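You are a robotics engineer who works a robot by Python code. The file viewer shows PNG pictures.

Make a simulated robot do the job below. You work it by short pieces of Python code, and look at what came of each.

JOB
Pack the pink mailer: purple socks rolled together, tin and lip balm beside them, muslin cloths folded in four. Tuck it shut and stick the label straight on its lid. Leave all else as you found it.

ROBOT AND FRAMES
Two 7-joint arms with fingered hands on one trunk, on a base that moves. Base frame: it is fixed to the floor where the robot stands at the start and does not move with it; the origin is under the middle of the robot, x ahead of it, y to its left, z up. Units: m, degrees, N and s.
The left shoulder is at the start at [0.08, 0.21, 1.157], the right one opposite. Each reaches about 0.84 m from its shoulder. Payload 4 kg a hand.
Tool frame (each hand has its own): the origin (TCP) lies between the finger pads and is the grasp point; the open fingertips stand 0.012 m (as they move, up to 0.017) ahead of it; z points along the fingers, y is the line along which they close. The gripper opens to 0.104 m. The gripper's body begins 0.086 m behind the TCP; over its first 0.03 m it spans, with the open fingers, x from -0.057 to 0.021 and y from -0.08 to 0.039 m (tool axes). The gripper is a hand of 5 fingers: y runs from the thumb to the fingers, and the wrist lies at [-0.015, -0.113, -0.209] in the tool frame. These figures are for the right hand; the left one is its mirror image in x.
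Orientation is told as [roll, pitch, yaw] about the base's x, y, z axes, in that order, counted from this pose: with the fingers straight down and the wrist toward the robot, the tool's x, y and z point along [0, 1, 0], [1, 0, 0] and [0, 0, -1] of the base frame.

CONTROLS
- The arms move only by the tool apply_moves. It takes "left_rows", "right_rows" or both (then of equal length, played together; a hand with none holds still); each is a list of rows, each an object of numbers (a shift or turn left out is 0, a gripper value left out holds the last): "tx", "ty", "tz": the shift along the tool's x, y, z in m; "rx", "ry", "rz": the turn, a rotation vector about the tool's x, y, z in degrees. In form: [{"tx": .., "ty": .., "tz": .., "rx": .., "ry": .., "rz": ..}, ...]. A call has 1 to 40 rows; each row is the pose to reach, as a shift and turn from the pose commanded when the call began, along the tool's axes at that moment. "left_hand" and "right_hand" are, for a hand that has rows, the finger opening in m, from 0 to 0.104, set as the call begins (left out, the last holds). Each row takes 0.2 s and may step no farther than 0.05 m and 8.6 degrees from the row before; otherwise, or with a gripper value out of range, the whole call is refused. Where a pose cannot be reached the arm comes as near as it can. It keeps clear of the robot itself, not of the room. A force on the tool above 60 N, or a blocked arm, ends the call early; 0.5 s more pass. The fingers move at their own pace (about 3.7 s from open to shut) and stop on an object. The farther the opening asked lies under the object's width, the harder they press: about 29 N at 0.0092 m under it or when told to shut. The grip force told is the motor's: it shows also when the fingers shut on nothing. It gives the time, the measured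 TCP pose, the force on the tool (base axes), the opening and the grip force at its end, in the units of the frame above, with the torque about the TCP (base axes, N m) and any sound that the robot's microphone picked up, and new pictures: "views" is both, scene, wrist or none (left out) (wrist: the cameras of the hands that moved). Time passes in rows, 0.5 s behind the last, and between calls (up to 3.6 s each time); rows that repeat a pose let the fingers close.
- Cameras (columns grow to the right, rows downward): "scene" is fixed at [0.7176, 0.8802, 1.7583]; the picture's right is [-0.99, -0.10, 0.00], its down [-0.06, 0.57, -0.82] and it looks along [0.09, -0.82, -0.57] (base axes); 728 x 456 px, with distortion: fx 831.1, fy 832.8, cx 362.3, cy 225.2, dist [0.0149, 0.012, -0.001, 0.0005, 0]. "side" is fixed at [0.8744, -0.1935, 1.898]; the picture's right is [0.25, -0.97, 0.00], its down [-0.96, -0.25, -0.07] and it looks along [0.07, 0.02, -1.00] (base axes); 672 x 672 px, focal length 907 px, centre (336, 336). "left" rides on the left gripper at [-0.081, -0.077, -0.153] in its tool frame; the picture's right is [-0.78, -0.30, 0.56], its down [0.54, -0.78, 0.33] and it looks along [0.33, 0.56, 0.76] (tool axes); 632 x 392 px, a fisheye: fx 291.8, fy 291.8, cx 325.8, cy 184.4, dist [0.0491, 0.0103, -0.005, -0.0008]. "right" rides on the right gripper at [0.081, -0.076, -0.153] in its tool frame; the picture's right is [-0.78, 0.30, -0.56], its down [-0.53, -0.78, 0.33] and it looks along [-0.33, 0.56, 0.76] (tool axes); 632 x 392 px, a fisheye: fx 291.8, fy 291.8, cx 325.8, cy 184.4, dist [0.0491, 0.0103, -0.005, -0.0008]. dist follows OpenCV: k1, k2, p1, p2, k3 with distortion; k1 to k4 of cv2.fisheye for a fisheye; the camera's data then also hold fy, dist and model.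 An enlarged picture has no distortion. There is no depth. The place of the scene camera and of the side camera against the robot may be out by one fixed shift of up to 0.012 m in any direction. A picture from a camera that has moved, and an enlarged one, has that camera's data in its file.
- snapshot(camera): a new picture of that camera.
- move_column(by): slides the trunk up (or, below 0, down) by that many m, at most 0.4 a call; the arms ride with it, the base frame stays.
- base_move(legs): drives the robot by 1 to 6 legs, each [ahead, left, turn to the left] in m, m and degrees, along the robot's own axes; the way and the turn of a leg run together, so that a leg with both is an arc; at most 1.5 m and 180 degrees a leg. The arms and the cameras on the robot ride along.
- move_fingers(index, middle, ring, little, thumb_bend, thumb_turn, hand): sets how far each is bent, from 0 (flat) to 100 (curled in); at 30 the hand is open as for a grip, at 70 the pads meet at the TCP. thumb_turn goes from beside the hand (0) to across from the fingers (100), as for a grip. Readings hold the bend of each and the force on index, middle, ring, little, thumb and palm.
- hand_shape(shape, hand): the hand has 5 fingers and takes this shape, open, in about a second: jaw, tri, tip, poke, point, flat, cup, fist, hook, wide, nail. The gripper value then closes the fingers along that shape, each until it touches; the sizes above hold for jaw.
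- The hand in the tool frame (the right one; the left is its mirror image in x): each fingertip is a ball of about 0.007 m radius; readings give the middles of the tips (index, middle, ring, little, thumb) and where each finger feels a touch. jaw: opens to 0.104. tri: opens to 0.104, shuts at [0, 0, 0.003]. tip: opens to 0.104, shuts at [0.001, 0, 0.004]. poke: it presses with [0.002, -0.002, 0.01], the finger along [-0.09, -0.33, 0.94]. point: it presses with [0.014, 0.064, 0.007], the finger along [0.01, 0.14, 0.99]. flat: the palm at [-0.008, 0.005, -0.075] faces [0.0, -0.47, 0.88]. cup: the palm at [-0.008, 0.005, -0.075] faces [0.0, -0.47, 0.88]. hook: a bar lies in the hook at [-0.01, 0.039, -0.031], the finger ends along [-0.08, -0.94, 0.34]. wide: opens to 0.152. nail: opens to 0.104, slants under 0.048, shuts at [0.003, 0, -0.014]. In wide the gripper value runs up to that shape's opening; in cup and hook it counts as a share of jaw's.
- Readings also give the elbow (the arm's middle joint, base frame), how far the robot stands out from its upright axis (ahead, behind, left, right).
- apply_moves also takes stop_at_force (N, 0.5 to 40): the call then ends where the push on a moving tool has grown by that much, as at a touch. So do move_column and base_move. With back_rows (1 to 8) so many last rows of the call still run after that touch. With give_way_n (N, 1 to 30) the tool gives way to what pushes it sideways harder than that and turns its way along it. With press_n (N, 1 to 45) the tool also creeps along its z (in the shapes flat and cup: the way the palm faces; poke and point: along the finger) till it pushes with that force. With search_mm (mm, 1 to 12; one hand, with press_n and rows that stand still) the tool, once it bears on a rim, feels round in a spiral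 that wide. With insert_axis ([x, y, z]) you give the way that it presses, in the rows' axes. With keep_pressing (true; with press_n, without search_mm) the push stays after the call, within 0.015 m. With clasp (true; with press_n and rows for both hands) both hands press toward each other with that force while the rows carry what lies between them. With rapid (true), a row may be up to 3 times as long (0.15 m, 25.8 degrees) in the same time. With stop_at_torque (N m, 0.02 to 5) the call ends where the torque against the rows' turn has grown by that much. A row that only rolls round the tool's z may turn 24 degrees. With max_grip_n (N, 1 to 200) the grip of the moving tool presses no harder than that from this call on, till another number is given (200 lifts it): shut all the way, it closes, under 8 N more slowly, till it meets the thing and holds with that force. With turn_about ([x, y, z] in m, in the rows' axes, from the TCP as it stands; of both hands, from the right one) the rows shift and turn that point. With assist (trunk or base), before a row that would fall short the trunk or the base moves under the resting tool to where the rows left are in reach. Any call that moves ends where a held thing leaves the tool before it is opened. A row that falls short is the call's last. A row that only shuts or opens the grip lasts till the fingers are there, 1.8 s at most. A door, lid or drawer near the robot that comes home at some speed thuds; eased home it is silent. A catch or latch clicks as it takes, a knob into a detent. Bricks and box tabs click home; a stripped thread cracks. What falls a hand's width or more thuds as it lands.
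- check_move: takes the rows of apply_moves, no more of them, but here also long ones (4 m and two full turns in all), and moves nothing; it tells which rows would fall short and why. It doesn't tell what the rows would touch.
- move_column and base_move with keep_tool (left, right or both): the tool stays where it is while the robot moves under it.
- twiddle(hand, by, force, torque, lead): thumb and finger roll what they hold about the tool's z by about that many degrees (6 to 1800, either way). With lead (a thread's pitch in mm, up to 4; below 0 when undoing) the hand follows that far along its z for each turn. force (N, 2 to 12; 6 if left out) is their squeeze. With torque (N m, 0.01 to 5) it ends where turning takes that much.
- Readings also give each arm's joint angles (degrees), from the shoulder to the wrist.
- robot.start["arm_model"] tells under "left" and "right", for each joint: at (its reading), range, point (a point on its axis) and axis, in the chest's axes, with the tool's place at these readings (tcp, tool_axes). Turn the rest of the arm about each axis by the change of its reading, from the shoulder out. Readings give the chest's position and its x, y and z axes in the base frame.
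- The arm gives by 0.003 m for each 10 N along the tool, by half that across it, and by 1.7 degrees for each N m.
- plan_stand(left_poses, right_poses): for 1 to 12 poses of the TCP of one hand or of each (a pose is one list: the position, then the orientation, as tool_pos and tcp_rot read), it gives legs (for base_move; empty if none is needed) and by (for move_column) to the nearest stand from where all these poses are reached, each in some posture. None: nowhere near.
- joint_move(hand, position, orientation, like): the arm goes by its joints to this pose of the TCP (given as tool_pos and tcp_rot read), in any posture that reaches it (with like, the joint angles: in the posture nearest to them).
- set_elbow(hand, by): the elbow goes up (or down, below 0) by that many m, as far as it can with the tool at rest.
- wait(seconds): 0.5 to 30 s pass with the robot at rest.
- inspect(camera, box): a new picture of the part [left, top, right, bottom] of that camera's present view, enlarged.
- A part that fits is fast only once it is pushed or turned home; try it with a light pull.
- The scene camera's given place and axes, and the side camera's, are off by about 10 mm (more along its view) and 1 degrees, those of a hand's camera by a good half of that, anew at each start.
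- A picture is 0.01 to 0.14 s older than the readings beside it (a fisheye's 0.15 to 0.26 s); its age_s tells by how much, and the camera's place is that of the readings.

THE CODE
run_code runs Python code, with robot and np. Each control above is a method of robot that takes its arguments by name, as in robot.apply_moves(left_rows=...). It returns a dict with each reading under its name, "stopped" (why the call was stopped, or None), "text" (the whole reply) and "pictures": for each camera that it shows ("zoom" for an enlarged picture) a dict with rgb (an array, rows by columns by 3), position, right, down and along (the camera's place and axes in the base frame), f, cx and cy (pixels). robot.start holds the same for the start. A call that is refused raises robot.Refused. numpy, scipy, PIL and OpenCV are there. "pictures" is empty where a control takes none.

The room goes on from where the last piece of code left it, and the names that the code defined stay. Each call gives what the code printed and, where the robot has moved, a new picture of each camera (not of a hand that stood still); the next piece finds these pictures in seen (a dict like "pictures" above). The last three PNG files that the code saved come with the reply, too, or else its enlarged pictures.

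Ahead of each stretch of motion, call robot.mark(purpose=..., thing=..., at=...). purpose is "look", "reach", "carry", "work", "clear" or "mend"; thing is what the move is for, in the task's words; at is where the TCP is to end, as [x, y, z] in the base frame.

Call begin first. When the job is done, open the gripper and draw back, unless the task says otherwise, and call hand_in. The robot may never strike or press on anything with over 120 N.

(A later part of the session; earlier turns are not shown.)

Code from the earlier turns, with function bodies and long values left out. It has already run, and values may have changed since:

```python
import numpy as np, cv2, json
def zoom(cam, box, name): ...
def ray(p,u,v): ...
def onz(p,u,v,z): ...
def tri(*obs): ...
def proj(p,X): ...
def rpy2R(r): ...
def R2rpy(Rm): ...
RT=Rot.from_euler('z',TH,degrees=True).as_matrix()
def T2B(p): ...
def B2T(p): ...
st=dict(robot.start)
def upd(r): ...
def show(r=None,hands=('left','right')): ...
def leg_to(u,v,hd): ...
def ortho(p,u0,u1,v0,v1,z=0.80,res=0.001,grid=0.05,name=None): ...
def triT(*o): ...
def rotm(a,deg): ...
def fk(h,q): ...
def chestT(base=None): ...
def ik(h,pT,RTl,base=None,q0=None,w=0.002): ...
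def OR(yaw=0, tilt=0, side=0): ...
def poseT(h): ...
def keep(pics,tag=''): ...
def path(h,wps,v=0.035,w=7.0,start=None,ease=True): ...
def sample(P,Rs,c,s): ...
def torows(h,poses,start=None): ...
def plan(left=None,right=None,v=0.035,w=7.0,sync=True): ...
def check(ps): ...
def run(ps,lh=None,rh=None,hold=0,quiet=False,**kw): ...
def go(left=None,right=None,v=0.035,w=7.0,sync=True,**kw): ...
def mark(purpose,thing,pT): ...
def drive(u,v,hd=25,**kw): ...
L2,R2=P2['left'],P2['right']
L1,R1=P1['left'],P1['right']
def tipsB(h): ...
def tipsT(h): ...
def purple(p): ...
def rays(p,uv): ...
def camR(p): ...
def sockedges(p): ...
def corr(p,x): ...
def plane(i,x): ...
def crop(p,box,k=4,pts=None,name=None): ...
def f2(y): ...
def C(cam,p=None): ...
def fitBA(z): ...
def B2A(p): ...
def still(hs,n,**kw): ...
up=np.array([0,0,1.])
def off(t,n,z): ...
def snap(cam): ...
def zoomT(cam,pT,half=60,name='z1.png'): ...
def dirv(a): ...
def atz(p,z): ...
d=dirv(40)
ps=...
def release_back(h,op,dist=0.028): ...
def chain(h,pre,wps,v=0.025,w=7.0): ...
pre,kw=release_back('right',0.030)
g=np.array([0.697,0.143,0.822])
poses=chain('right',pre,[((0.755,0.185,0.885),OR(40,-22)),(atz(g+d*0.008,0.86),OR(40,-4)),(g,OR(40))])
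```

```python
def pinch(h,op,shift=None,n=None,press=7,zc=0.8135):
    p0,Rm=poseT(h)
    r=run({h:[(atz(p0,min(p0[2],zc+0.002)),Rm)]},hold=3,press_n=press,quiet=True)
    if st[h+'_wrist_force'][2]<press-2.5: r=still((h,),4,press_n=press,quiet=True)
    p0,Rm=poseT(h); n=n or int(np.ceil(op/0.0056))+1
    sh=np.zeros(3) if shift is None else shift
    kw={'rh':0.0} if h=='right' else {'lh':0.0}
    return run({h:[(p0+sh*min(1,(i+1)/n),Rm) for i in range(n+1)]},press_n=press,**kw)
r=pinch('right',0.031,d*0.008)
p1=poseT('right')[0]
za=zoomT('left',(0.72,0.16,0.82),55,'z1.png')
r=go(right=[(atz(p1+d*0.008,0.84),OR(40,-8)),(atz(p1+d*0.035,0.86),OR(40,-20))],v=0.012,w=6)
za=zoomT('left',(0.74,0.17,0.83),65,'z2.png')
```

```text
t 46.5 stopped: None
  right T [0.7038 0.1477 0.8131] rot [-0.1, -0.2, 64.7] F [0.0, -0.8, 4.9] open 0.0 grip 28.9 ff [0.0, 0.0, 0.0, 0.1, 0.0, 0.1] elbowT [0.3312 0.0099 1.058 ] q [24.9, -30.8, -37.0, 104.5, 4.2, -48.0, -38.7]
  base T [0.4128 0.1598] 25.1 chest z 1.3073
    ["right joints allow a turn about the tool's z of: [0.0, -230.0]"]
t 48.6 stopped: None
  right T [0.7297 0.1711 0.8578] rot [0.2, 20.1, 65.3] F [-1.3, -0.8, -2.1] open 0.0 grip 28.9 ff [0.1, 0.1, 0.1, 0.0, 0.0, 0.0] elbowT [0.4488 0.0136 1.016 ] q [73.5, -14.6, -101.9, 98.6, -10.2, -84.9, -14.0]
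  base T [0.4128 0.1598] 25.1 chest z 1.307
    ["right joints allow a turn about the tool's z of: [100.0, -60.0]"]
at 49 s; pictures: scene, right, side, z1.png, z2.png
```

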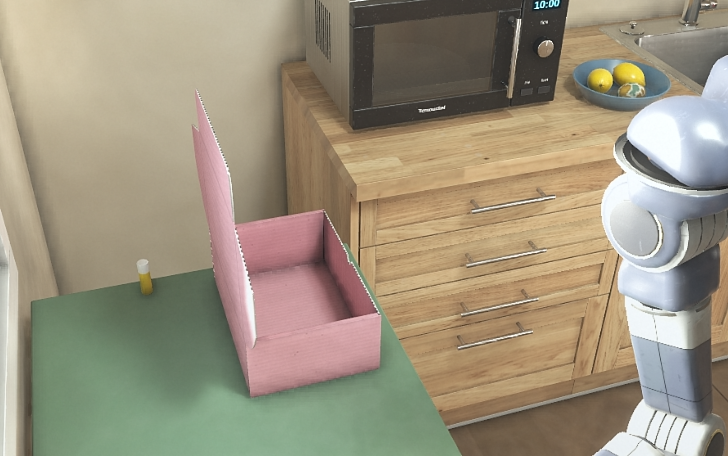

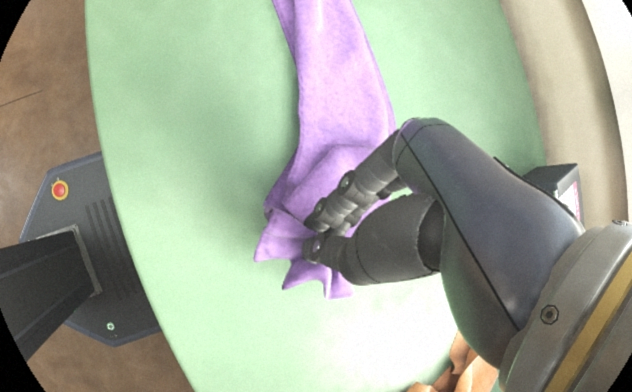

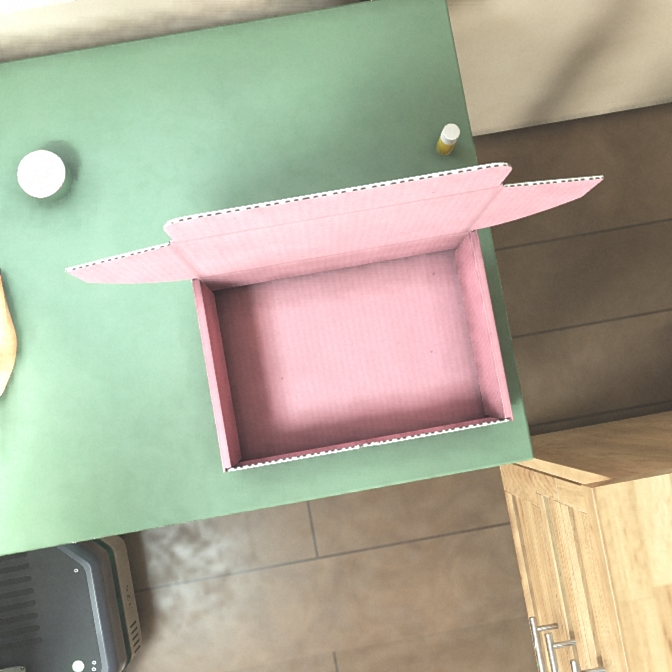

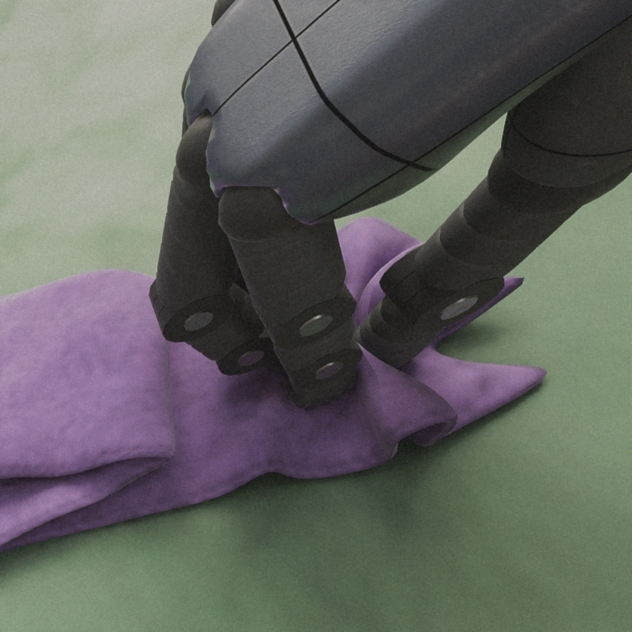

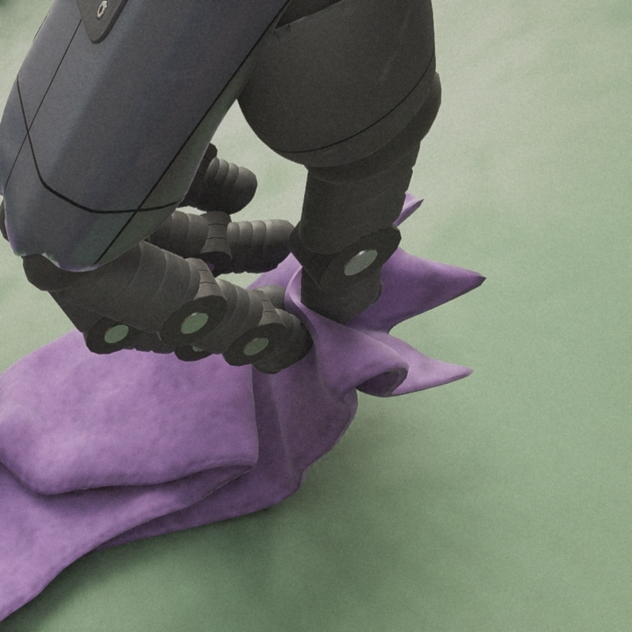

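```python
r=go(right=[(atz(p1+d*0.062,0.856),OR(41,-38)),(atz(p1+d*0.084,0.840),OR(42,-50))],v=0.012,w=6)
za=zoomT('left',(0.77,0.19,0.83),65,'z1.png')
pre,kw=release_back('right',0.045)
poses=chain('right',pre,[((0.775,0.205,0.90),OR(44,-22)),((0.742,0.172,0.875),OR(47,5))])
r=run({'right':poses},**kw)
za=zoomT('left',(0.77,0.19,0.82),65,'z2.png')
im=ortho(snap('right'),0.65,0.92,0.08,0.35,z=0.82,res=0.0004,name='o2.png')
```

```text
t 50.8 stopped: None
  right T [0.7644 0.1981 0.8444] rot [-0.3, 46.9, 66.5] F [-0.9, -1.8, -2.4] open 0.0 grip 28.7 ff [0.0, 0.1, 0.0, 0.1, 0.1, 0.0] elbowT [0.5379 0.1905 1.133 ] q [106.4, -54.8, -94.8, 58.6, -62.1, -84.5, -28.5]
  base T [0.4128 0.1598] 25.1 chest z 1.3073
   off target right 0.0068 3.1
    ['right hand out of reach, approached as far as the arm can: row 7 (row 7: joint 1 at its end (1 is at the shoulder); short by 0.007 m and 3.0 degrees)', "right joints allow a turn about the tool's z of: [50.0, 0.0]"]
t 52.9 stopped: None
  right T [0.766  0.2023 0.8554] rot [-0.3, 47.0, 66.6] F [-0.5, -1.2, -3.6] open 0.0449 grip 0.1 ff [0.1, 0.0, 0.1, 0.0, 0.0, 0.0] elbowT [0.5411 0.2067 1.16  ] q [106.2, -60.3, -87.5, 59.1, -70.4, -81.7, -30.3]
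  base T [0.4128 0.1598] 25.1 chest z 1.3075
   off target right 0.0434 52.2
    ['right hand out of reach, approached as far as the arm can: row 4 (row 4: joint 1 at its end (1 is at the shoulder); short by 0.012 m and 0.0 degrees)', "right joints allow a turn about the tool's z of: [30.0, 0.0]"]
at 53 s; pictures: scene, right, side, z1.png, z2.png, o2.png
```

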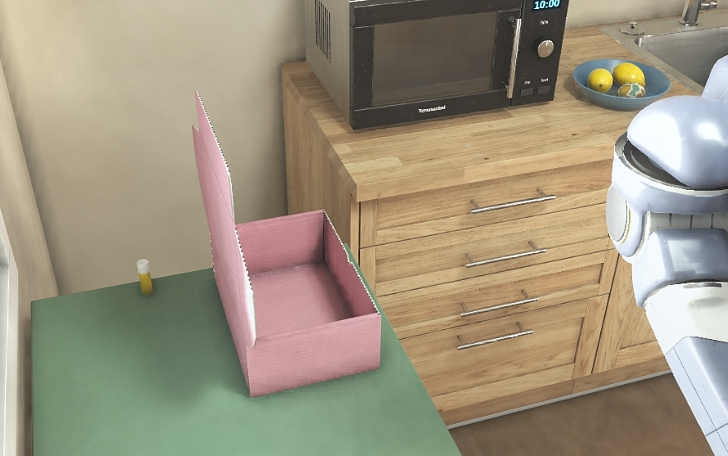

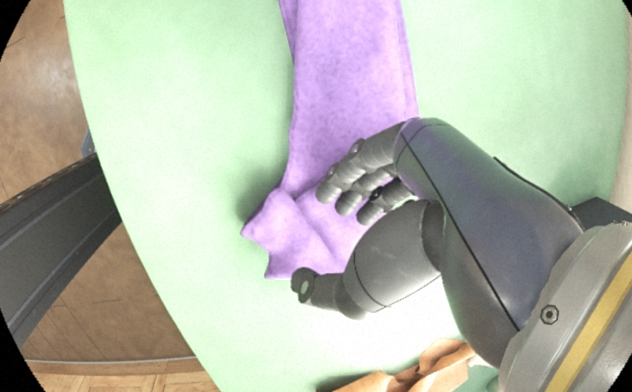

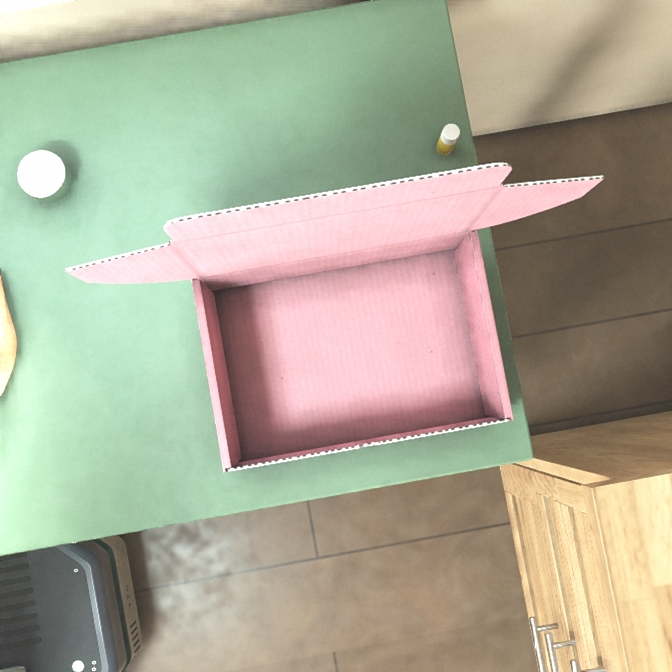

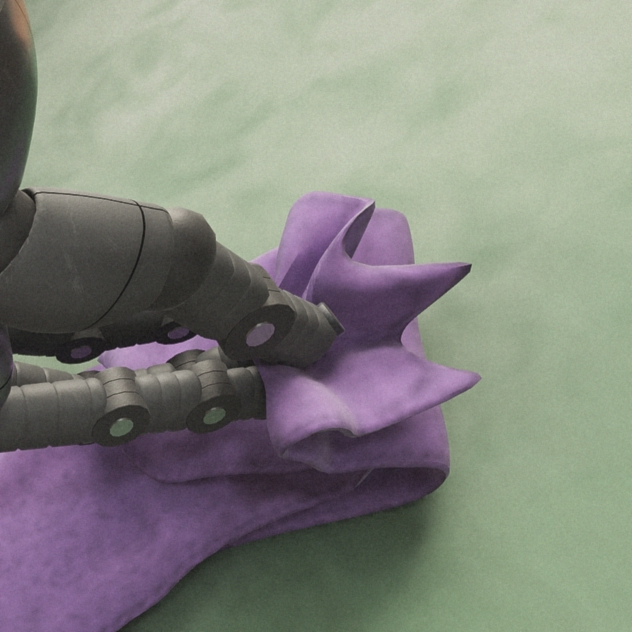

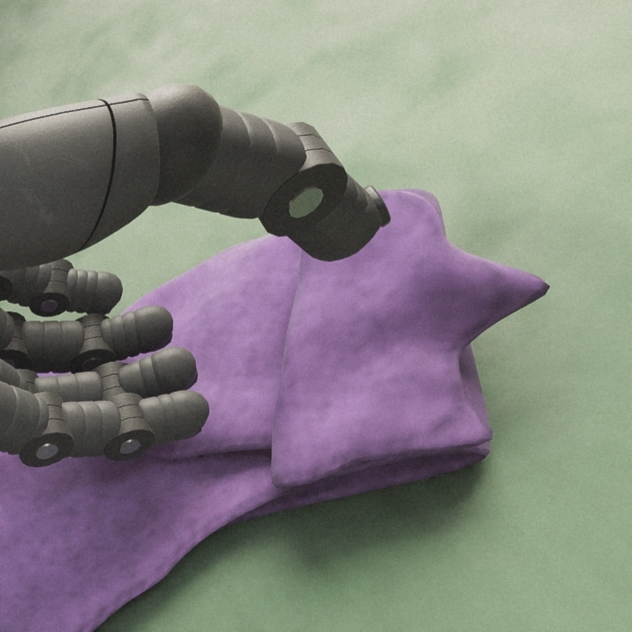

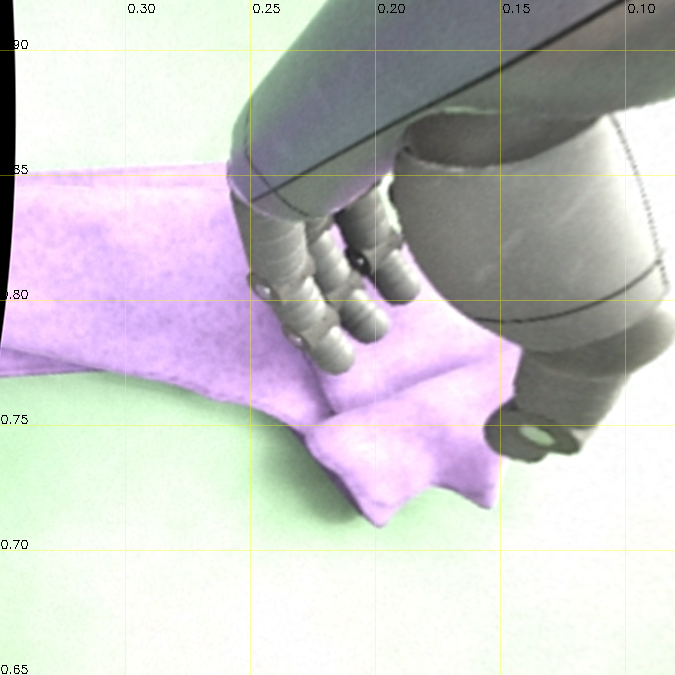

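```python
flips=[((0.74,0.172,0.82),45,15),((0.825,0.26,0.84),62,-40),((0.795,0.225,0.82),62,15),((0.82,0.34,0.845),92,-40),((0.81,0.29,0.82),92,15),((0.81,0.41,0.85),95,-40)]
for base in [(0.41,0.16,0,1.307),(0.37,0.12,20,1.307),(0.36,0.17,25,1.307),(0.36,0.17,25,1.25),(0.38,0.14,35,1.25)]:
    print(base); q=np.array([30,40,-70,85,30,-60,10.])
    for p,ya,ti in flips:
        q,e,er,pts=ik('right',p,OR(ya,ti),base,q0=q)
        sw=pts[5]-pts[1]
        print('  ',q.round(0),round(e,4),round(er,1),'elbow',pts[3].round(2),'horiz',round(np.hypot(*sw[:2]),2),'dist',round(np.linalg.norm(sw),2))
ps=plan(right=[((0.762,0.198,0.885),OR(42,-30)),((0.75,0.18,0.92),OR(45,-5))],v=0.025)
print(check(ps))
```

```text
(0.41, 0.16, 0, 1.307)
   [  7. -24. -24.  99.  30. -35. -52.] 0.0 0.0 elbow [ 0.35 -0.04  1.04] horiz 0.18 dist 0.36
   [-33.  49. -29.  36.  21. -85. -12.] 0.0 0.0 elbow [0.67 0.06 1.1 ] horiz 0.51 dist 0.56
   [-16.  -2. -10.  85.  40. -45. -55.] 0.0 0.0 elbow [ 0.46 -0.06  1.01] horiz 0.27 dist 0.42
   [-51.  66. -27.   4.  24. -71. -39.] 0.0018 0.6 elbow [0.66 0.15 1.17] horiz 0.55 dist 0.6
   [-24.  20.  -5.  61.  54. -64. -81.] 0.0 0.0 elbow [ 0.57 -0.02  1.02] horiz 0.39 dist 0.5
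   [-56.  67. -30.   4.  27. -66. -37.] 0.021 6.9 elbow [0.65 0.17 1.18] horiz 0.56 dist 0.6
(0.37, 0.12, 20, 1.307)
   [ 12. -27. -17. 101.  26. -30. -42.] 0.0 0.0 elbow [ 0.37 -0.08  1.05] horiz 0.15 dist 0.35
   [-16.  44. -23.  44.  15. -88. -11.] 0.0 0.0 elbow [0.68 0.06 1.08] horiz 0.49 dist 0.54
   [ -3.  -6.  -6.  88.  39. -43. -53.] 0.0 0.0 elbow [ 0.47 -0.07  1.01] horiz 0.25 dist 0.4
   [-30.  59. -23.  16.  19. -77. -35.] 0.0 0.0 elbow [0.68 0.14 1.14] horiz 0.54 dist 0.59
   [ -7.  16.  -3.  66.  52. -63. -79.] 0.0 0.0 elbow [ 0.57 -0.02  1.01] horiz 0.36 dist 0.48
   [-38.  67. -28.   4.  25. -68. -35.] 0.0155 5.1 elbow [0.67 0.17 1.17] horiz 0.56 dist 0.6
(0.36, 0.17, 25, 1.307)
   [ 19. -31.  -4. 104.  46. -37. -65.] 0.0 0.0 elbow [ 0.35 -0.01  1.06] horiz 0.12 dist 0.34
   [ -4.  33. -19.  59.  10. -94. -17.] 0.0 0.0 elbow [0.65 0.08 1.05] horiz 0.44 dist 0.5
   [ 11. -11.  -1.  93.  47. -51. -67.] 0.0 0.0 elbow [ 0.44 -0.01  1.02] horiz 0.22 dist 0.39
   [-16.  44. -22.  44.  14. -89. -36.] 0.0 0.0 elbow [0.67 0.13 1.08] horiz 0.49 dist 0.54
   [  6.  10.  -1.  73.  52. -72. -84.] 0.0 0.0 elbow [0.55 0.02 1.01] horiz 0.33 dist 0.46
   [-26.  58. -25.  21.  20. -79. -35.] 0.0 0.0 elbow [0.68 0.2  1.13] horiz 0.54 dist 0.58
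(0.36, 0.17, 25, 1.25)
   [ 21. -33.  -6. 116.  38. -45. -56.] 0.0 0.0 elbow [0.34 0.   1.01] horiz 0.12 dist 0.28
   [  -3.   36.  -19.   67.   10. -104.  -16.] 0.0 0.0 elbow [0.66 0.08 1.  ] horiz 0.44 dist 0.48
   [ 11. -11.  -2. 103.  42. -59. -58.] 0.0 0.0 elbow [ 0.44 -0.01  0.96] horiz 0.22 dist 0.34
   [-15.  45. -22.  53.  14. -99. -35.] 0.0 0.0 elbow [0.68 0.14 1.03] horiz 0.49 dist 0.52
   [  6.  10.  -1.  84.  50. -78. -75.] 0.0 0.0 elbow [0.55 0.02 0.95] horiz 0.33 dist 0.42
   [-24.  57. -23.  33.  18. -91. -34.] 0.0 0.0 elbow [0.68 0.19 1.07] horiz 0.54 dist 0.56
(0.38, 0.14, 35, 1.25)
   [ 103.   55. -145.  120.   -5.  -39.   55.] 0.0254 8.6 elbow [ 0.65 -0.23  1.09] horiz 0.13 dist 0.26
   [ 34.  65. -97.  76.  69. -81.  20.] 0.0 0.0 elbow [0.84 0.   1.13] horiz 0.41 dist 0.45
   [ 104.   47. -136.  109.   19.  -23.   16.] 0.0 0.0 elbow [ 0.63 -0.2   1.06] horiz 0.18 dist 0.31
   [ 14.  70. -96.  62.  74. -78.  -6.] 0.0 0.0 elbow [0.83 0.1  1.15] horiz 0.46 dist 0.49
   [  76.   47. -111.   92.   84.  -34.  -52.] 0.0 0.0 elbow [ 0.72 -0.15  1.05] horiz 0.29 dist 0.39
   [  -2.   76. -103.   44.   89.  -74.  -12.] 0.0 0.0 elbow [0.81 0.17 1.18] horiz 0.51 dist 0.54
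right hand would fall short: row 2, 3, 4, 5, 6, 7, 8 (row 2: the arm would meet the other arm; short by 0.005 m and 3.0 degrees; another posture of the arm reaches the last pose; with assist the robot looks for a place from which the rows are in reach)
right fingertips at the last pose, as now bent (base frame): [[0.608, 0.509, 0.914], [0.625, 0.504, 0.914], [0.641, 0.499, 0.917], [0.655, 0.497, 0.929], [0.594, 0.451, 0.92]]
at 53 s; pictures: scene, side
```

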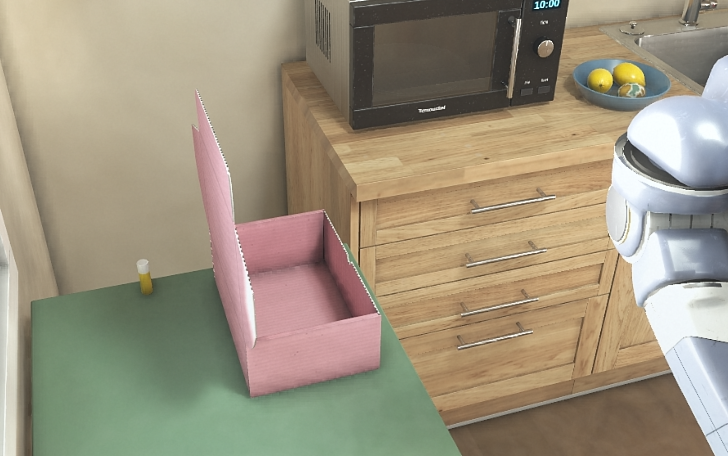

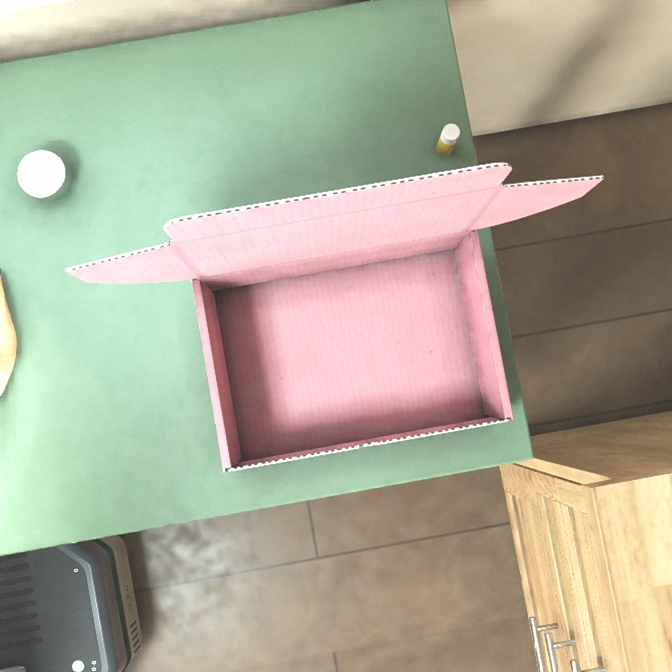

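```python
mark('mend','purple socks',poseT('right')[0])
r=upd(robot.set_elbow(hand='right',by=-0.2)); show(r); print([l for l in r['text'].split('\n') if not l.startswith(('left_','right_'))])
ps=plan(right=[((0.762,0.198,0.885),OR(42,-28)),((0.742,0.172,0.875),OR(45,5))],v=0.025)
print(check(ps))
```

```text
t 53.5 stopped: None
  left T [0.7601 0.4007 0.9401] rot [0.0, 0.2, -0.1] F [-1.0, -1.1, 0.0] open 0.0442 grip 0.1 ff [0.0, 0.0, 0.1, 0.0, 0.0, 0.0] elbowT [0.4817 0.2521 1.031 ] q [-84.8, 20.8, 124.6, 122.8, 17.1, -96.0, -64.9]
  right T [0.7665 0.2018 0.8559] rot [-0.4, 47.0, 66.6] F [-0.7, -1.0, -3.4] open 0.0449 grip 0.0 ff [0.0, 0.0, 0.1, 0.0, 0.0, 0.0] elbowT [0.5391 0.1977 1.144 ] q [106.3, -57.2, -93.2, 59.0, -65.0, -84.6, -29.2]
  base T [0.4128 0.1598] 25.1 chest z 1.3078
['clock: 53.5', 'right hand out of reach, approached as far as the arm can: row 1', 'trunk travel left (down, up): [-0.682, 0.158]', 'robot x, y, heading: [0.3066, 0.3193, 25.1]', 'stands out: [0.47, 0.27, 0.36, 0.29]', 'chest position: [0.3033, 0.3197, 1.3078]', 'chest axes: [[0.9063, 0.4227, -0.0017], [-0.4227, 0.9063, -0.0007], [0.0012, 0.0014, 1.0]]']
right hand would fall short: row 2, 3, 4, 5, 6, 7, 8, 9 (row 2: the arm would meet the other arm; short by 0.005 m and 3.0 degrees; another posture of the arm reaches the last pose; with assist the robot looks for a place from which the rows are in reach)
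right fingertips at the last pose, as now bent (base frame): [[0.604, 0.499, 0.873], [0.62, 0.494, 0.873], [0.636, 0.488, 0.877], [0.65, 0.484, 0.889], [0.589, 0.441, 0.869]]
at 54 s; pictures: scene, side
```

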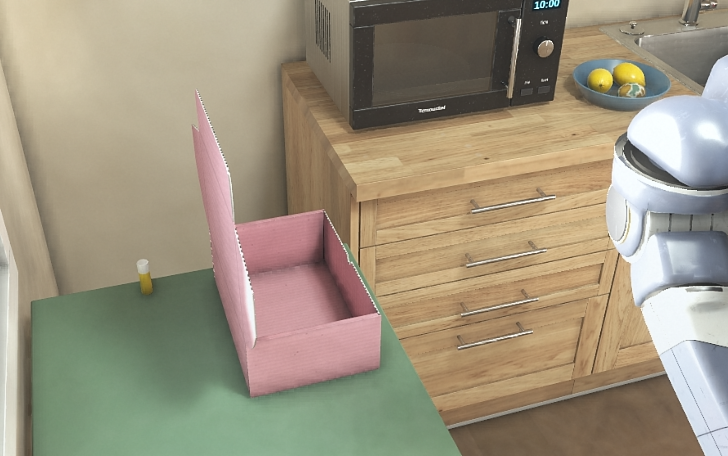

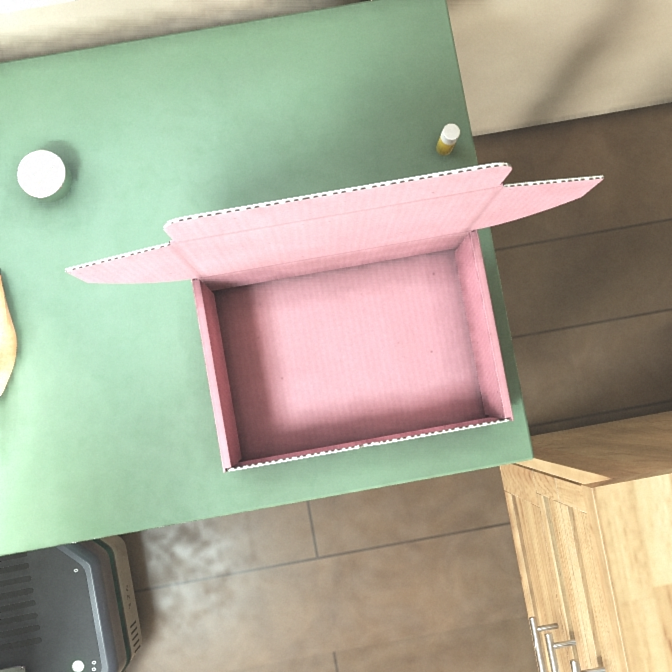

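```python
print('white bars',[B2T(onz(C('left',L1),*q,0.03)).round(2) for q in[(203,320),(180,320),(215,388),(140,390)]],[B2T(onz(C('left',L2),*q,0.03)).round(2) for q in[(206,349),(160,350)]])
def simj(h,q1,q0=None):
    q0=np.array(q0 if q0 is not None else st[h+'_joint angles']); c,A=chestT()
    for f_ in np.linspace(0,1,7):
        P,Rm,pts=fk(h,q0+(q1-q0)*f_); print('   ',(c+A@P).round(3),'z axis',(A@Rm[:,2]).round(2),'elbow',(c+A@pts[3]).round(2))
qL,e,er,pts=ik('left',(0.78,0.45,0.94),OR(-30),q0=[50,40,-70,110,30,-90,10]); print(qL.round(0),e,pts[3]); simj('left',qL)
qL2,e,er,pts=ik('left',(0.80,0.48,0.94),OR(-35),q0=[10,15,0,110,10,-90,-30]); print(qL2.round(0),e,pts[3]); simj('left',qL2)
qR,e,er,pts=ik('right',(0.745,0.175,0.90),OR(45,0),q0=[60,35,-110,105,10,-60,25]); print(qR.round(0),e,pts[3]); simj('right',qR)
for tgt in [((0.76,0.195,0.90),OR(42,-45)),((0.74,0.18,0.90),OR(42,-40))]:
    print(check(plan(right=[tgt],v=0.02)).split('\n')[0])
print(check(plan(left=[((0.82,0.50,0.94),OR(-35))],v=0.03)).split('\n')[0])
```

```text
white bars [array([1.16, 2.04, 0.03]), array([1.25, 2.37, 0.03]), array([0.67, 2.05, 0.03]), array([0.78, 3.39, 0.03])] [array([1.16, 2.03, 0.03]), array([1.29, 2.77, 0.03])]
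[ 79.   1. -44. 113.  34. -96. -56.] 1.48152135277795e-05 [0.4722 0.3676 1.0072]
    [0.758 0.402 0.941] z axis [-0. -0. -1.] elbow [0.48 0.25 1.03]
    [0.809 0.429 0.982] z axis [ 0.14  0.04 -0.99] elbow [0.52 0.28 1.02]
    [0.831 0.461 1.007] z axis [ 0.2   0.11 -0.97] elbow [0.54 0.32 1.02]
    [0.829 0.484 1.007] z axis [ 0.18  0.16 -0.97] elbow [0.53 0.36 1.01]
    [0.813 0.492 0.988] z axis [ 0.12  0.16 -0.98] elbow [0.51 0.38 1.01]
    [0.792 0.479 0.961] z axis [ 0.05  0.11 -0.99] elbow [0.49 0.38 1.01]
    [0.78 0.45 0.94] z axis [-0. -0. -1.] elbow [0.47 0.37 1.01]
[  27.    9.   13.  105.   34. -101.  -65.] 4.443529447069637e-06 [0.5162 0.382  1.0083]
    [0.758 0.402 0.941] z axis [-0. -0. -1.] elbow [0.48 0.25 1.03]
    [0.795 0.411 0.961] z axis [ 0.08 -0.01 -1.  ] elbow [0.51 0.27 1.03]
    [0.819 0.428 0.975] z axis [ 0.13 -0.   -0.99] elbow [0.53 0.29 1.02]
    [0.83  0.446 0.981] z axis [ 0.14  0.02 -0.99] elbow [0.54 0.32 1.02]
    [0.829 0.463 0.976] z axis [ 0.12  0.03 -0.99] elbow [0.54 0.35 1.01]
    [0.818 0.475 0.961] z axis [ 0.07  0.03 -1.  ] elbow [0.53 0.37 1.01]
    [0.8  0.48 0.94] z axis [-0. -0. -1.] elbow [0.52 0.38 1.01]
[  55.   31. -114.  112.   14.  -62.   24.] 6.521794407029258e-07 [ 0.5661 -0.1911  1.0567]
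    [0.765 0.203 0.857] z axis [-0.54 -0.49 -0.68] elbow [0.54 0.2  1.14]
    [0.746 0.16  0.807] z axis [-0.51 -0.46 -0.73] elbow [0.49 0.15 1.09]
    [0.753 0.121 0.786] z axis [-0.4  -0.42 -0.81] elbow [0.47 0.09 1.04]
    [0.775 0.102 0.793] z axis [-0.25 -0.37 -0.9 ] elbow [0.46 0.01 1.01]
    [0.791 0.111 0.821] z axis [-0.09 -0.27 -0.96] elbow [ 0.47 -0.07  1.01]
    [0.785 0.14  0.86 ] z axis [ 0.01 -0.13 -0.99] elbow [ 0.51 -0.14  1.02]
    [0.745 0.175 0.9  ] z axis [ 0. -0. -1.] elbow [ 0.57 -0.19  1.06]
every row is in reach
right hand would fall short: row 2 (row 2: the arm would meet the other arm; short by 0.015 m and 2.0 degrees; another posture of the arm reaches the last pose; with assist the robot looks for a place from which the rows are in reach)
every row is in reach
at 54 s; pictures: scene, side
```

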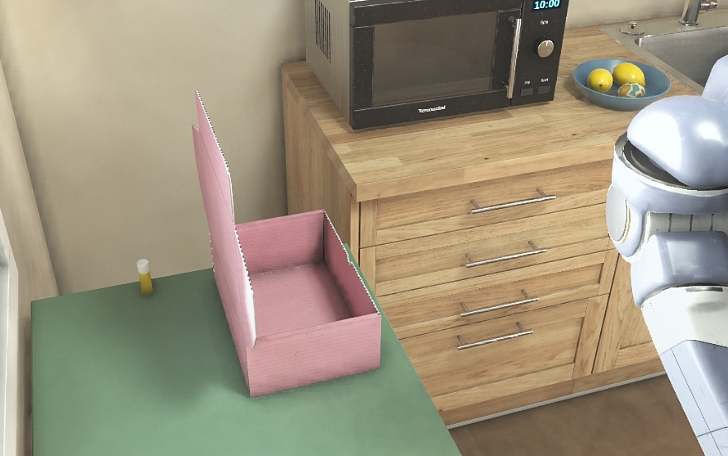

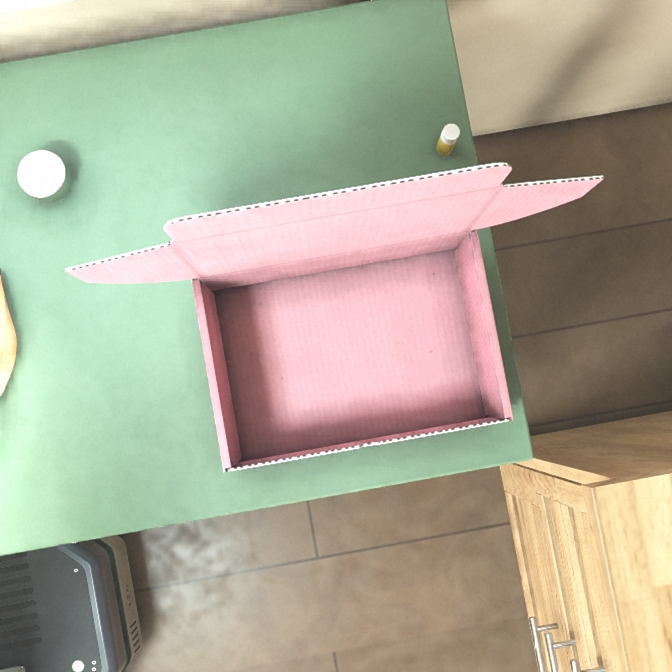

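```python
def jmove(h,pT,RTl,like):
    r=upd(robot.joint_move(hand=h,position=[float(x) for x in T2B(pT)],orientation=[float(x) for x in R2rpy(RT@RTl)],like=[float(x) for x in like])); show(r,hands=[h]); return r
qL,e,er,pts=ik('left',(0.80,0.47,0.95),OR(-35),q0=[75,45,-100,110,10,-85,0]); print(qL.round(0),e,pts[3]); simj('left',qL)
mark('mend','purple socks',(0.80,0.47,0.95))
r=jmove('left',(0.80,0.47,0.95),OR(-35),qL)
ps=plan(right=[((0.762,0.198,0.89),OR(42,-35)),((0.75,0.185,0.93),OR(44,-10))],v=0.025)
print(check(ps))
```

```text
[102.  35. -87. 107.  60. -77. -39.] 6.9218519721437114e-06 [0.4315 0.537  1.0615]
    [0.758 0.402 0.941] z axis [-0. -0. -1.] elbow [0.48 0.25 1.03]
    [0.855 0.386 1.021] z axis [ 0.29 -0.09 -0.95] elbow [0.54 0.27 1.03]
    [0.918 0.398 1.111] z axis [ 0.51 -0.08 -0.86] elbow [0.59 0.31 1.03]
    [0.943 0.417 1.164] z axis [ 0.6  -0.01 -0.8 ] elbow [0.61 0.38 1.03]
    [0.939 0.437 1.149] z axis [ 0.55  0.07 -0.84] elbow [0.59 0.46 1.04]
    [0.897 0.463 1.065] z axis [ 0.33  0.1  -0.94] elbow [0.52 0.52 1.05]
    [0.8  0.47 0.95] z axis [-0.  0. -1.] elbow [0.43 0.54 1.06]
t 61.1 stopped: None
  left T [0.8    0.4697 0.95  ] rot [0.0, 0.1, -9.8] F [0.4, -0.2, 0.8] open 0.0442 grip 0.0 ff [0.0, 0.1, 0.0, 0.0, 0.0, 0.0] elbowT [0.4325 0.5276 1.057 ] q [102.6, 33.8, -85.9, 107.9, 58.8, -78.4, -39.4]
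  base T [0.4128 0.1598] 25.1 chest z 1.3072
every row is in reach
right fingertips at the last pose, as now bent (base frame): [[0.606, 0.513, 0.921], [0.622, 0.507, 0.921], [0.638, 0.502, 0.925], [0.653, 0.501, 0.936], [0.59, 0.455, 0.932]]
at 61 s; pictures: scene, left, side
```

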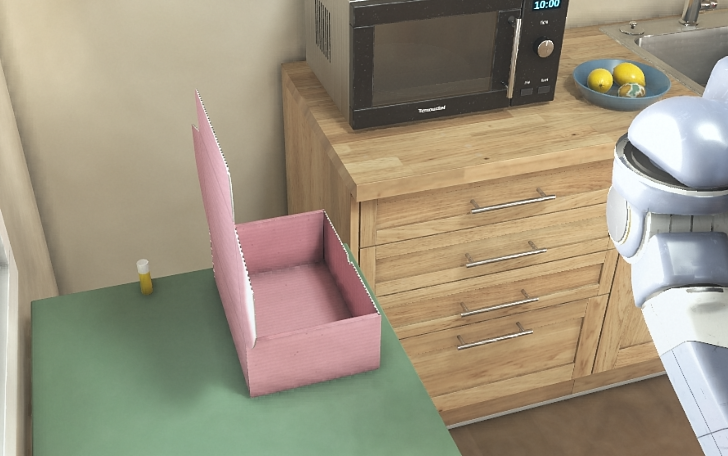

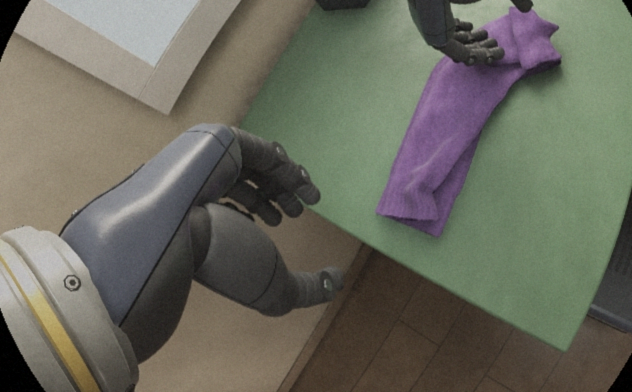

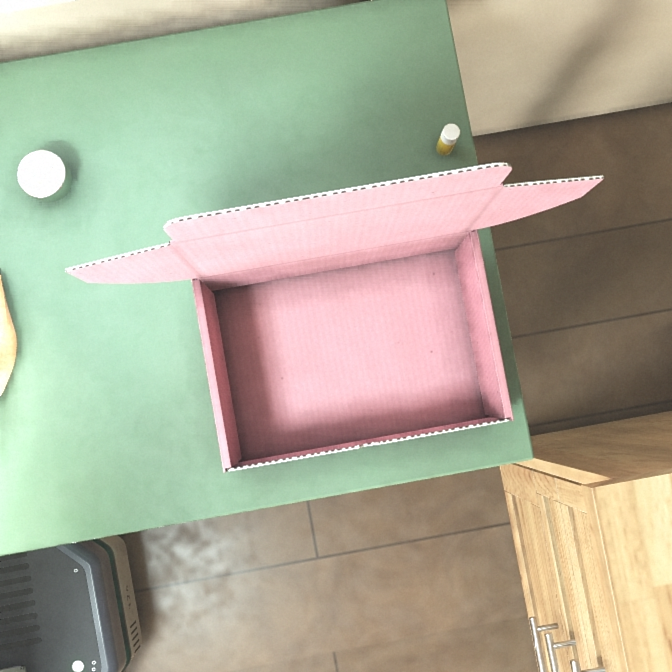

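```python
mark('reach','purple socks',(0.745,0.178,0.90))
r=run(ps)
qR,e,er,pts=ik('right',(0.742,0.176,0.895),OR(45,5),q0=[60,35,-110,105,10,-60,25]); print(qR.round(0),e,pts[3]); simj('right',qR)
im=ortho(snap('right'),0.65,0.92,0.08,0.35,z=0.82,res=0.0004,name='o2.png')
za=zoomT('left',(0.77,0.19,0.82),45,'z2.png')
```

```text
t 63.0 stopped: None
  right T [0.7505 0.185  0.9296] rot [0.0, 9.7, 69.2] F [-0.8, -1.6, -2.4] open 0.0449 grip 0.0 ff [0.0, 0.1, 0.0, 0.1, 0.0, 0.0] elbowT [0.4102 0.1651 1.112 ] q [75.1, -48.5, -80.3, 109.4, -26.7, -78.2, -51.3]
  base T [0.4128 0.1598] 25.1 chest z 1.3081
    ["right joints allow a turn about the tool's z of: [10.0, -60.0]"]
[  62.   33. -123.  112.    9.  -54.   28.] 2.820729682769071e-06 [ 0.5547 -0.2077  1.0648]
    [0.748 0.186 0.931] z axis [-0.12 -0.12 -0.99] elbow [0.41 0.17 1.11]
    [0.786 0.176 0.94 ] z axis [ 0.02 -0.12 -0.99] elbow [0.42 0.11 1.06]
    [0.808 0.179 0.949] z axis [ 0.14 -0.09 -0.99] elbow [0.43 0.05 1.03]
    [0.812 0.19  0.953] z axis [ 0.21 -0.03 -0.98] elbow [ 0.46 -0.02  1.01]
    [0.799 0.199 0.944] z axis [ 0.22  0.03 -0.97] elbow [ 0.48 -0.09  1.01]
    [0.773 0.197 0.923] z axis [ 0.17  0.06 -0.98] elbow [ 0.52 -0.15  1.03]
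    [0.742 0.176 0.895] z axis [ 0.06  0.06 -1.  ] elbow [ 0.55 -0.21  1.06]
at 63 s; pictures: scene, right, side, o2.png, z2.png
```

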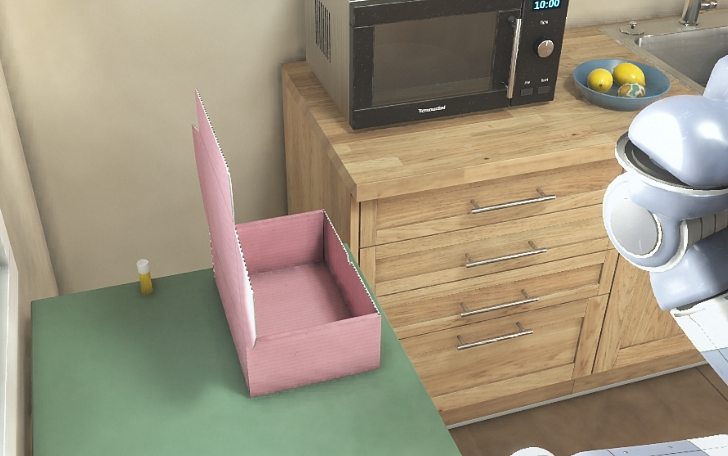

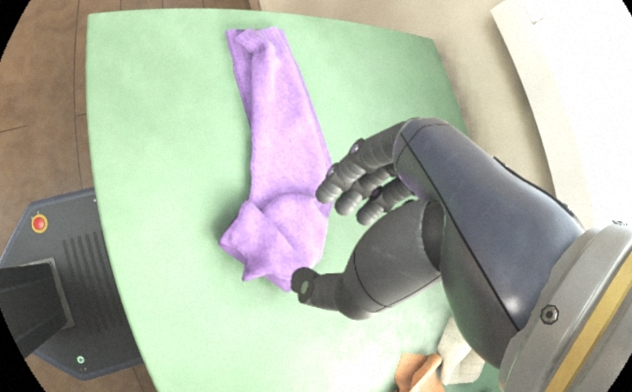

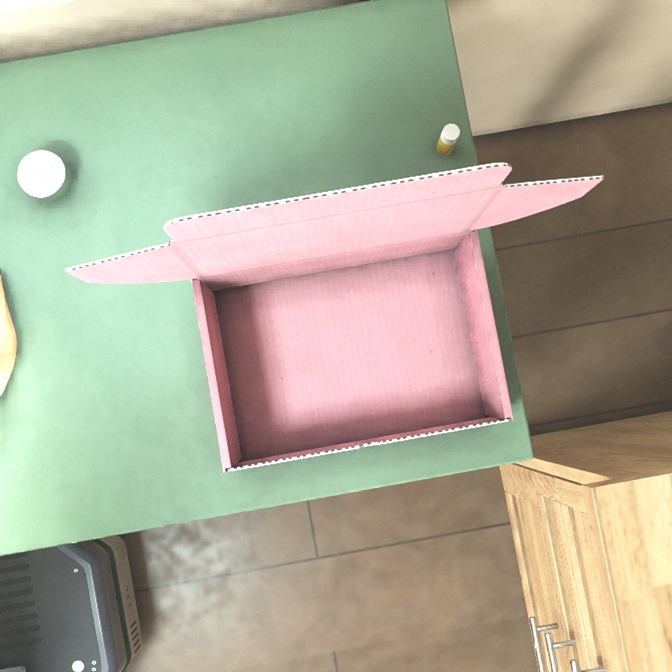

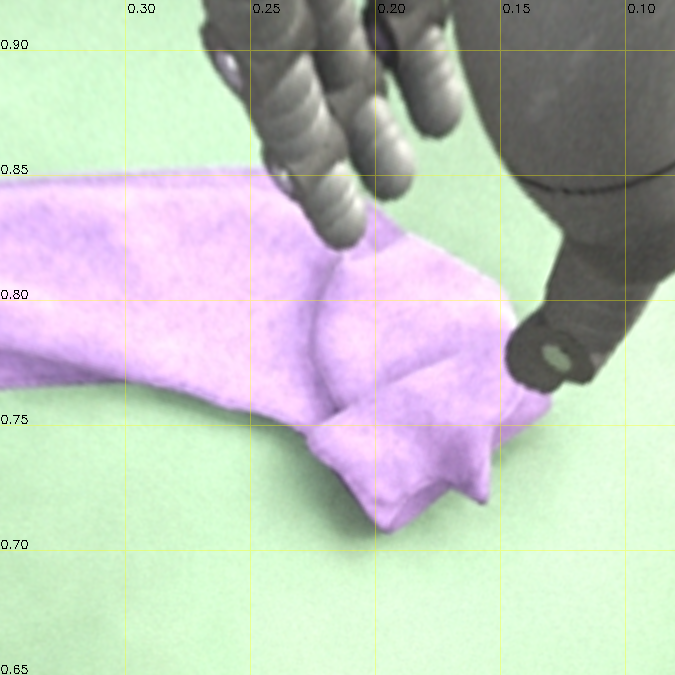

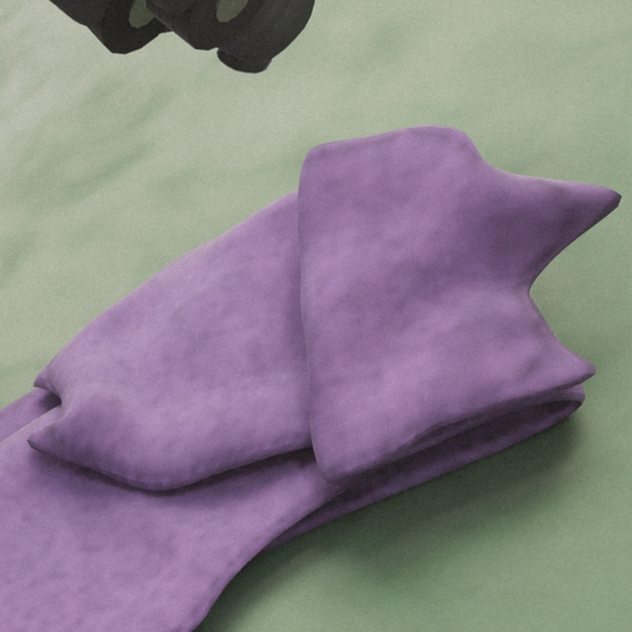

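```python
d=dirv(40); e0=np.array([0.733,0.163,0]); lat=dirv(130)
g=e0+d*0.008+lat*0.003
qR,e,er,pts=ik('right',atz(g,0.89),OR(40,0),q0=[60,35,-110,105,10,-60,25])
r=jmove('right',atz(g,0.89),OR(40,0),qR)
r=go(right=[(atz(g,0.819),OR(40))],v=0.02,rh=0.029)
za=zoomT('left',(0.75,0.18,0.82),45,'z1.png'); zb=zoomT('right',atz(g,0.81),80,'z2.png')
```

```text
t 66.1 stopped: None
  right T [0.737  0.1704 0.8901] rot [-0.2, -0.1, 64.9] F [0.6, 0.2, -0.1] open 0.0449 grip 0.0 ff [0.0, 0.1, 0.1, 0.0, 0.1, 0.0] elbowT [ 0.5574 -0.1937  1.053 ] q [58.2, 30.1, -120.5, 112.4, 6.5, -63.3, 32.4]
  base T [0.4128 0.1598] 25.1 chest z 1.3074
t 67.5 stopped: None
  right T [0.7371 0.1711 0.8211] rot [0.2, 0.0, 65.0] F [0.2, -1.6, 4.1] open 0.0281 grip 0.1 ff [0.0, 0.0, 0.0, 0.1, 0.0, 0.1] elbowT [ 0.5516 -0.1943  1.052 ] q [60.6, 29.3, -127.3, 100.6, 2.2, -50.5, 36.2]
  base T [0.4128 0.1598] 25.1 chest z 1.3075
    ["right joints allow a turn about the tool's z of: [170.0, -40.0]"]
at 68 s; pictures: scene, right, side, z1.png, z2.png
```

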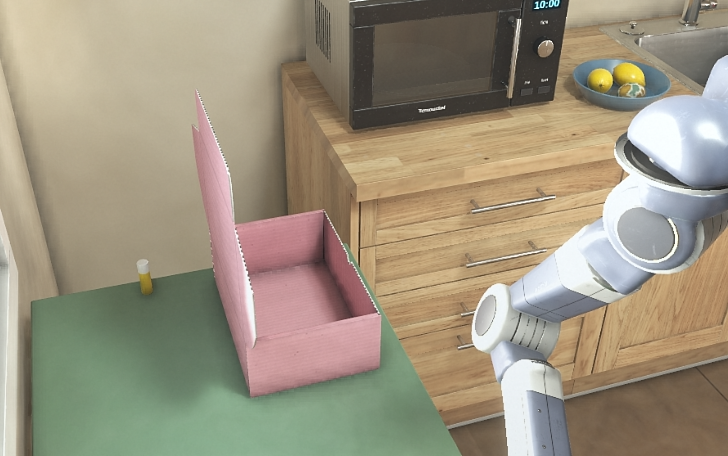

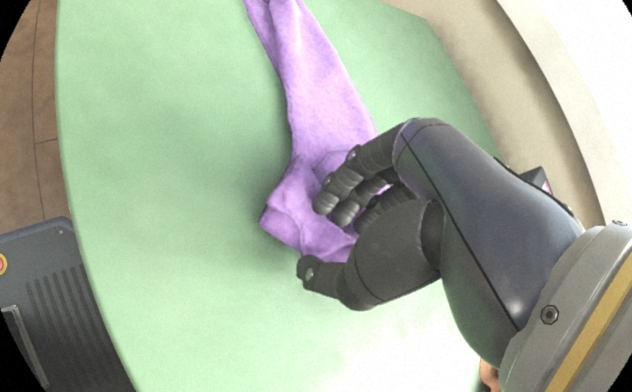

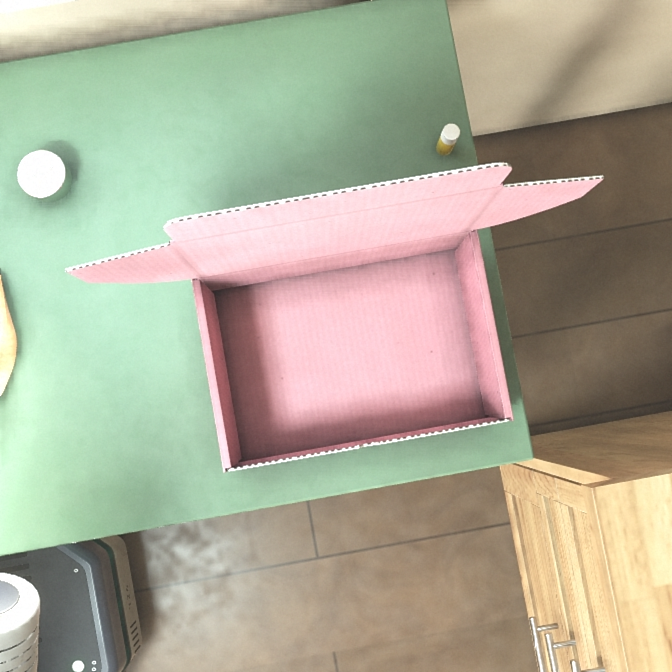

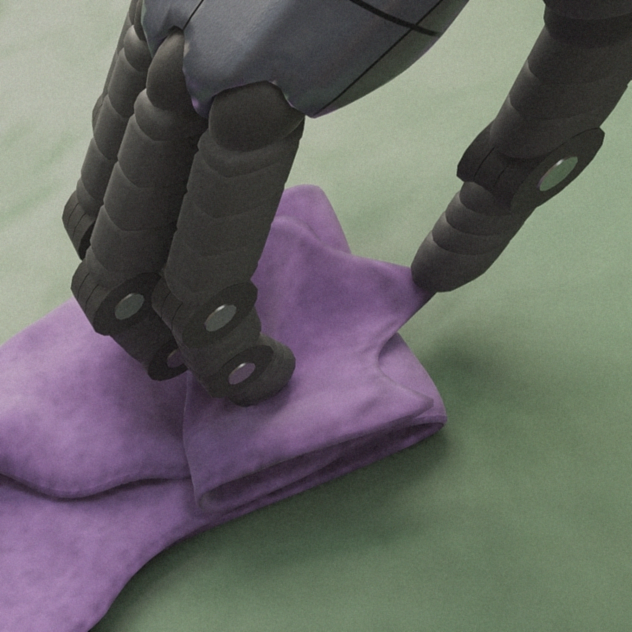

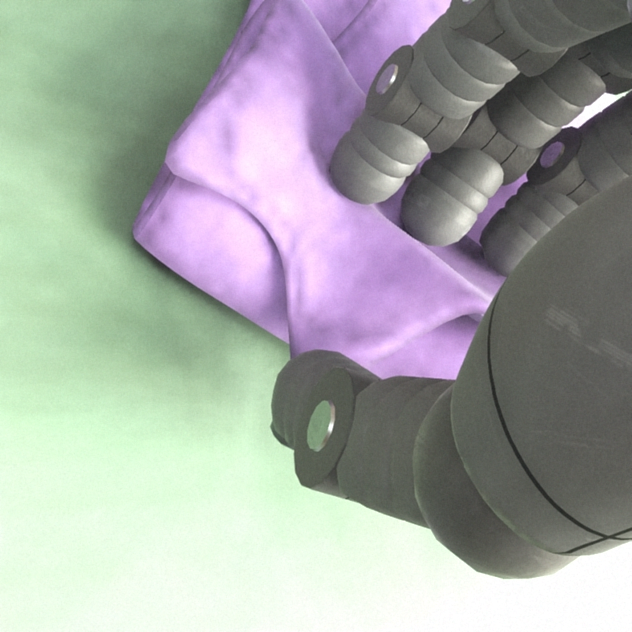

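```python
def pose_by_finger(F,Rm,op): 
    # TCP so that the index/middle tip centre line lies at F
    return F-Rm@np.array([0,op/2+0.007,0.004]),Rm
p,Rm=poseT('right'); F=p+Rm@np.array([0,0.021,0.004]); print(F)
mark('work','purple socks',(0.80,0.24,0.84))
r=run({'right':[pose_by_finger(F,OR(40,t),0.028) for t in(7,14)]},quiet=True)
print(tipsT('right'),st['right_wrist_force'])
seq=[(16,0.024),(18,0.019),(21,0.014),(24,0.009),(27,0.005),(28,0.004),(28,0.004)]
r=run({'right':[pose_by_finger(F,OR(40,t),o) for t,o in seq]},rh=0.0)
print(tipsT('right'))
za=zoomT('left',(0.75,0.18,0.82),45,'z1.png'); zb=zoomT('right',atz(g,0.81),80,'z2.png')
```

```text
[0.7532 0.1846 0.8171]
[[0.7496 0.1898 0.8189]
 [0.761  0.1762 0.8187]
 [0.7707 0.162  0.8216]
 [0.7792 0.1503 0.8342]
 [0.7205 0.1552 0.8098]] [-1.1, -2.9, 10.4]
t 70.2 stopped: None
  right T [0.7436 0.1777 0.8178] rot [-0.2, -24.0, 65.4] F [0.4, -1.2, 12.4] open 0.0024 grip 25.5 ff [0.0, 0.1, 0.1, 0.1, 4.0, 0.0] elbowT [ 0.6012 -0.2274  1.093 ] q [54.5, 41.3, -146.7, 94.8, -54.0, -40.4, 101.9]
  base T [0.4129 0.1599] 25.1 chest z 1.3073
   off target right 0.0026 4.0
    ['right hand out of reach, approached as far as the arm can: row 5 (row 5: joint 3 at its end (1 is at the shoulder); short by 0.002 m and 3.0 degrees)', "right joints allow a turn about the tool's z of: [250.0, -300.0]"]
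[[0.7461 0.189  0.816 ]
 [0.7579 0.174  0.8165]
 [0.763  0.1574 0.8175]
 [0.7703 0.1438 0.8296]
 [0.735  0.17   0.8092]]
at 72 s; pictures: scene, right, side, z1.png, z2.png
```

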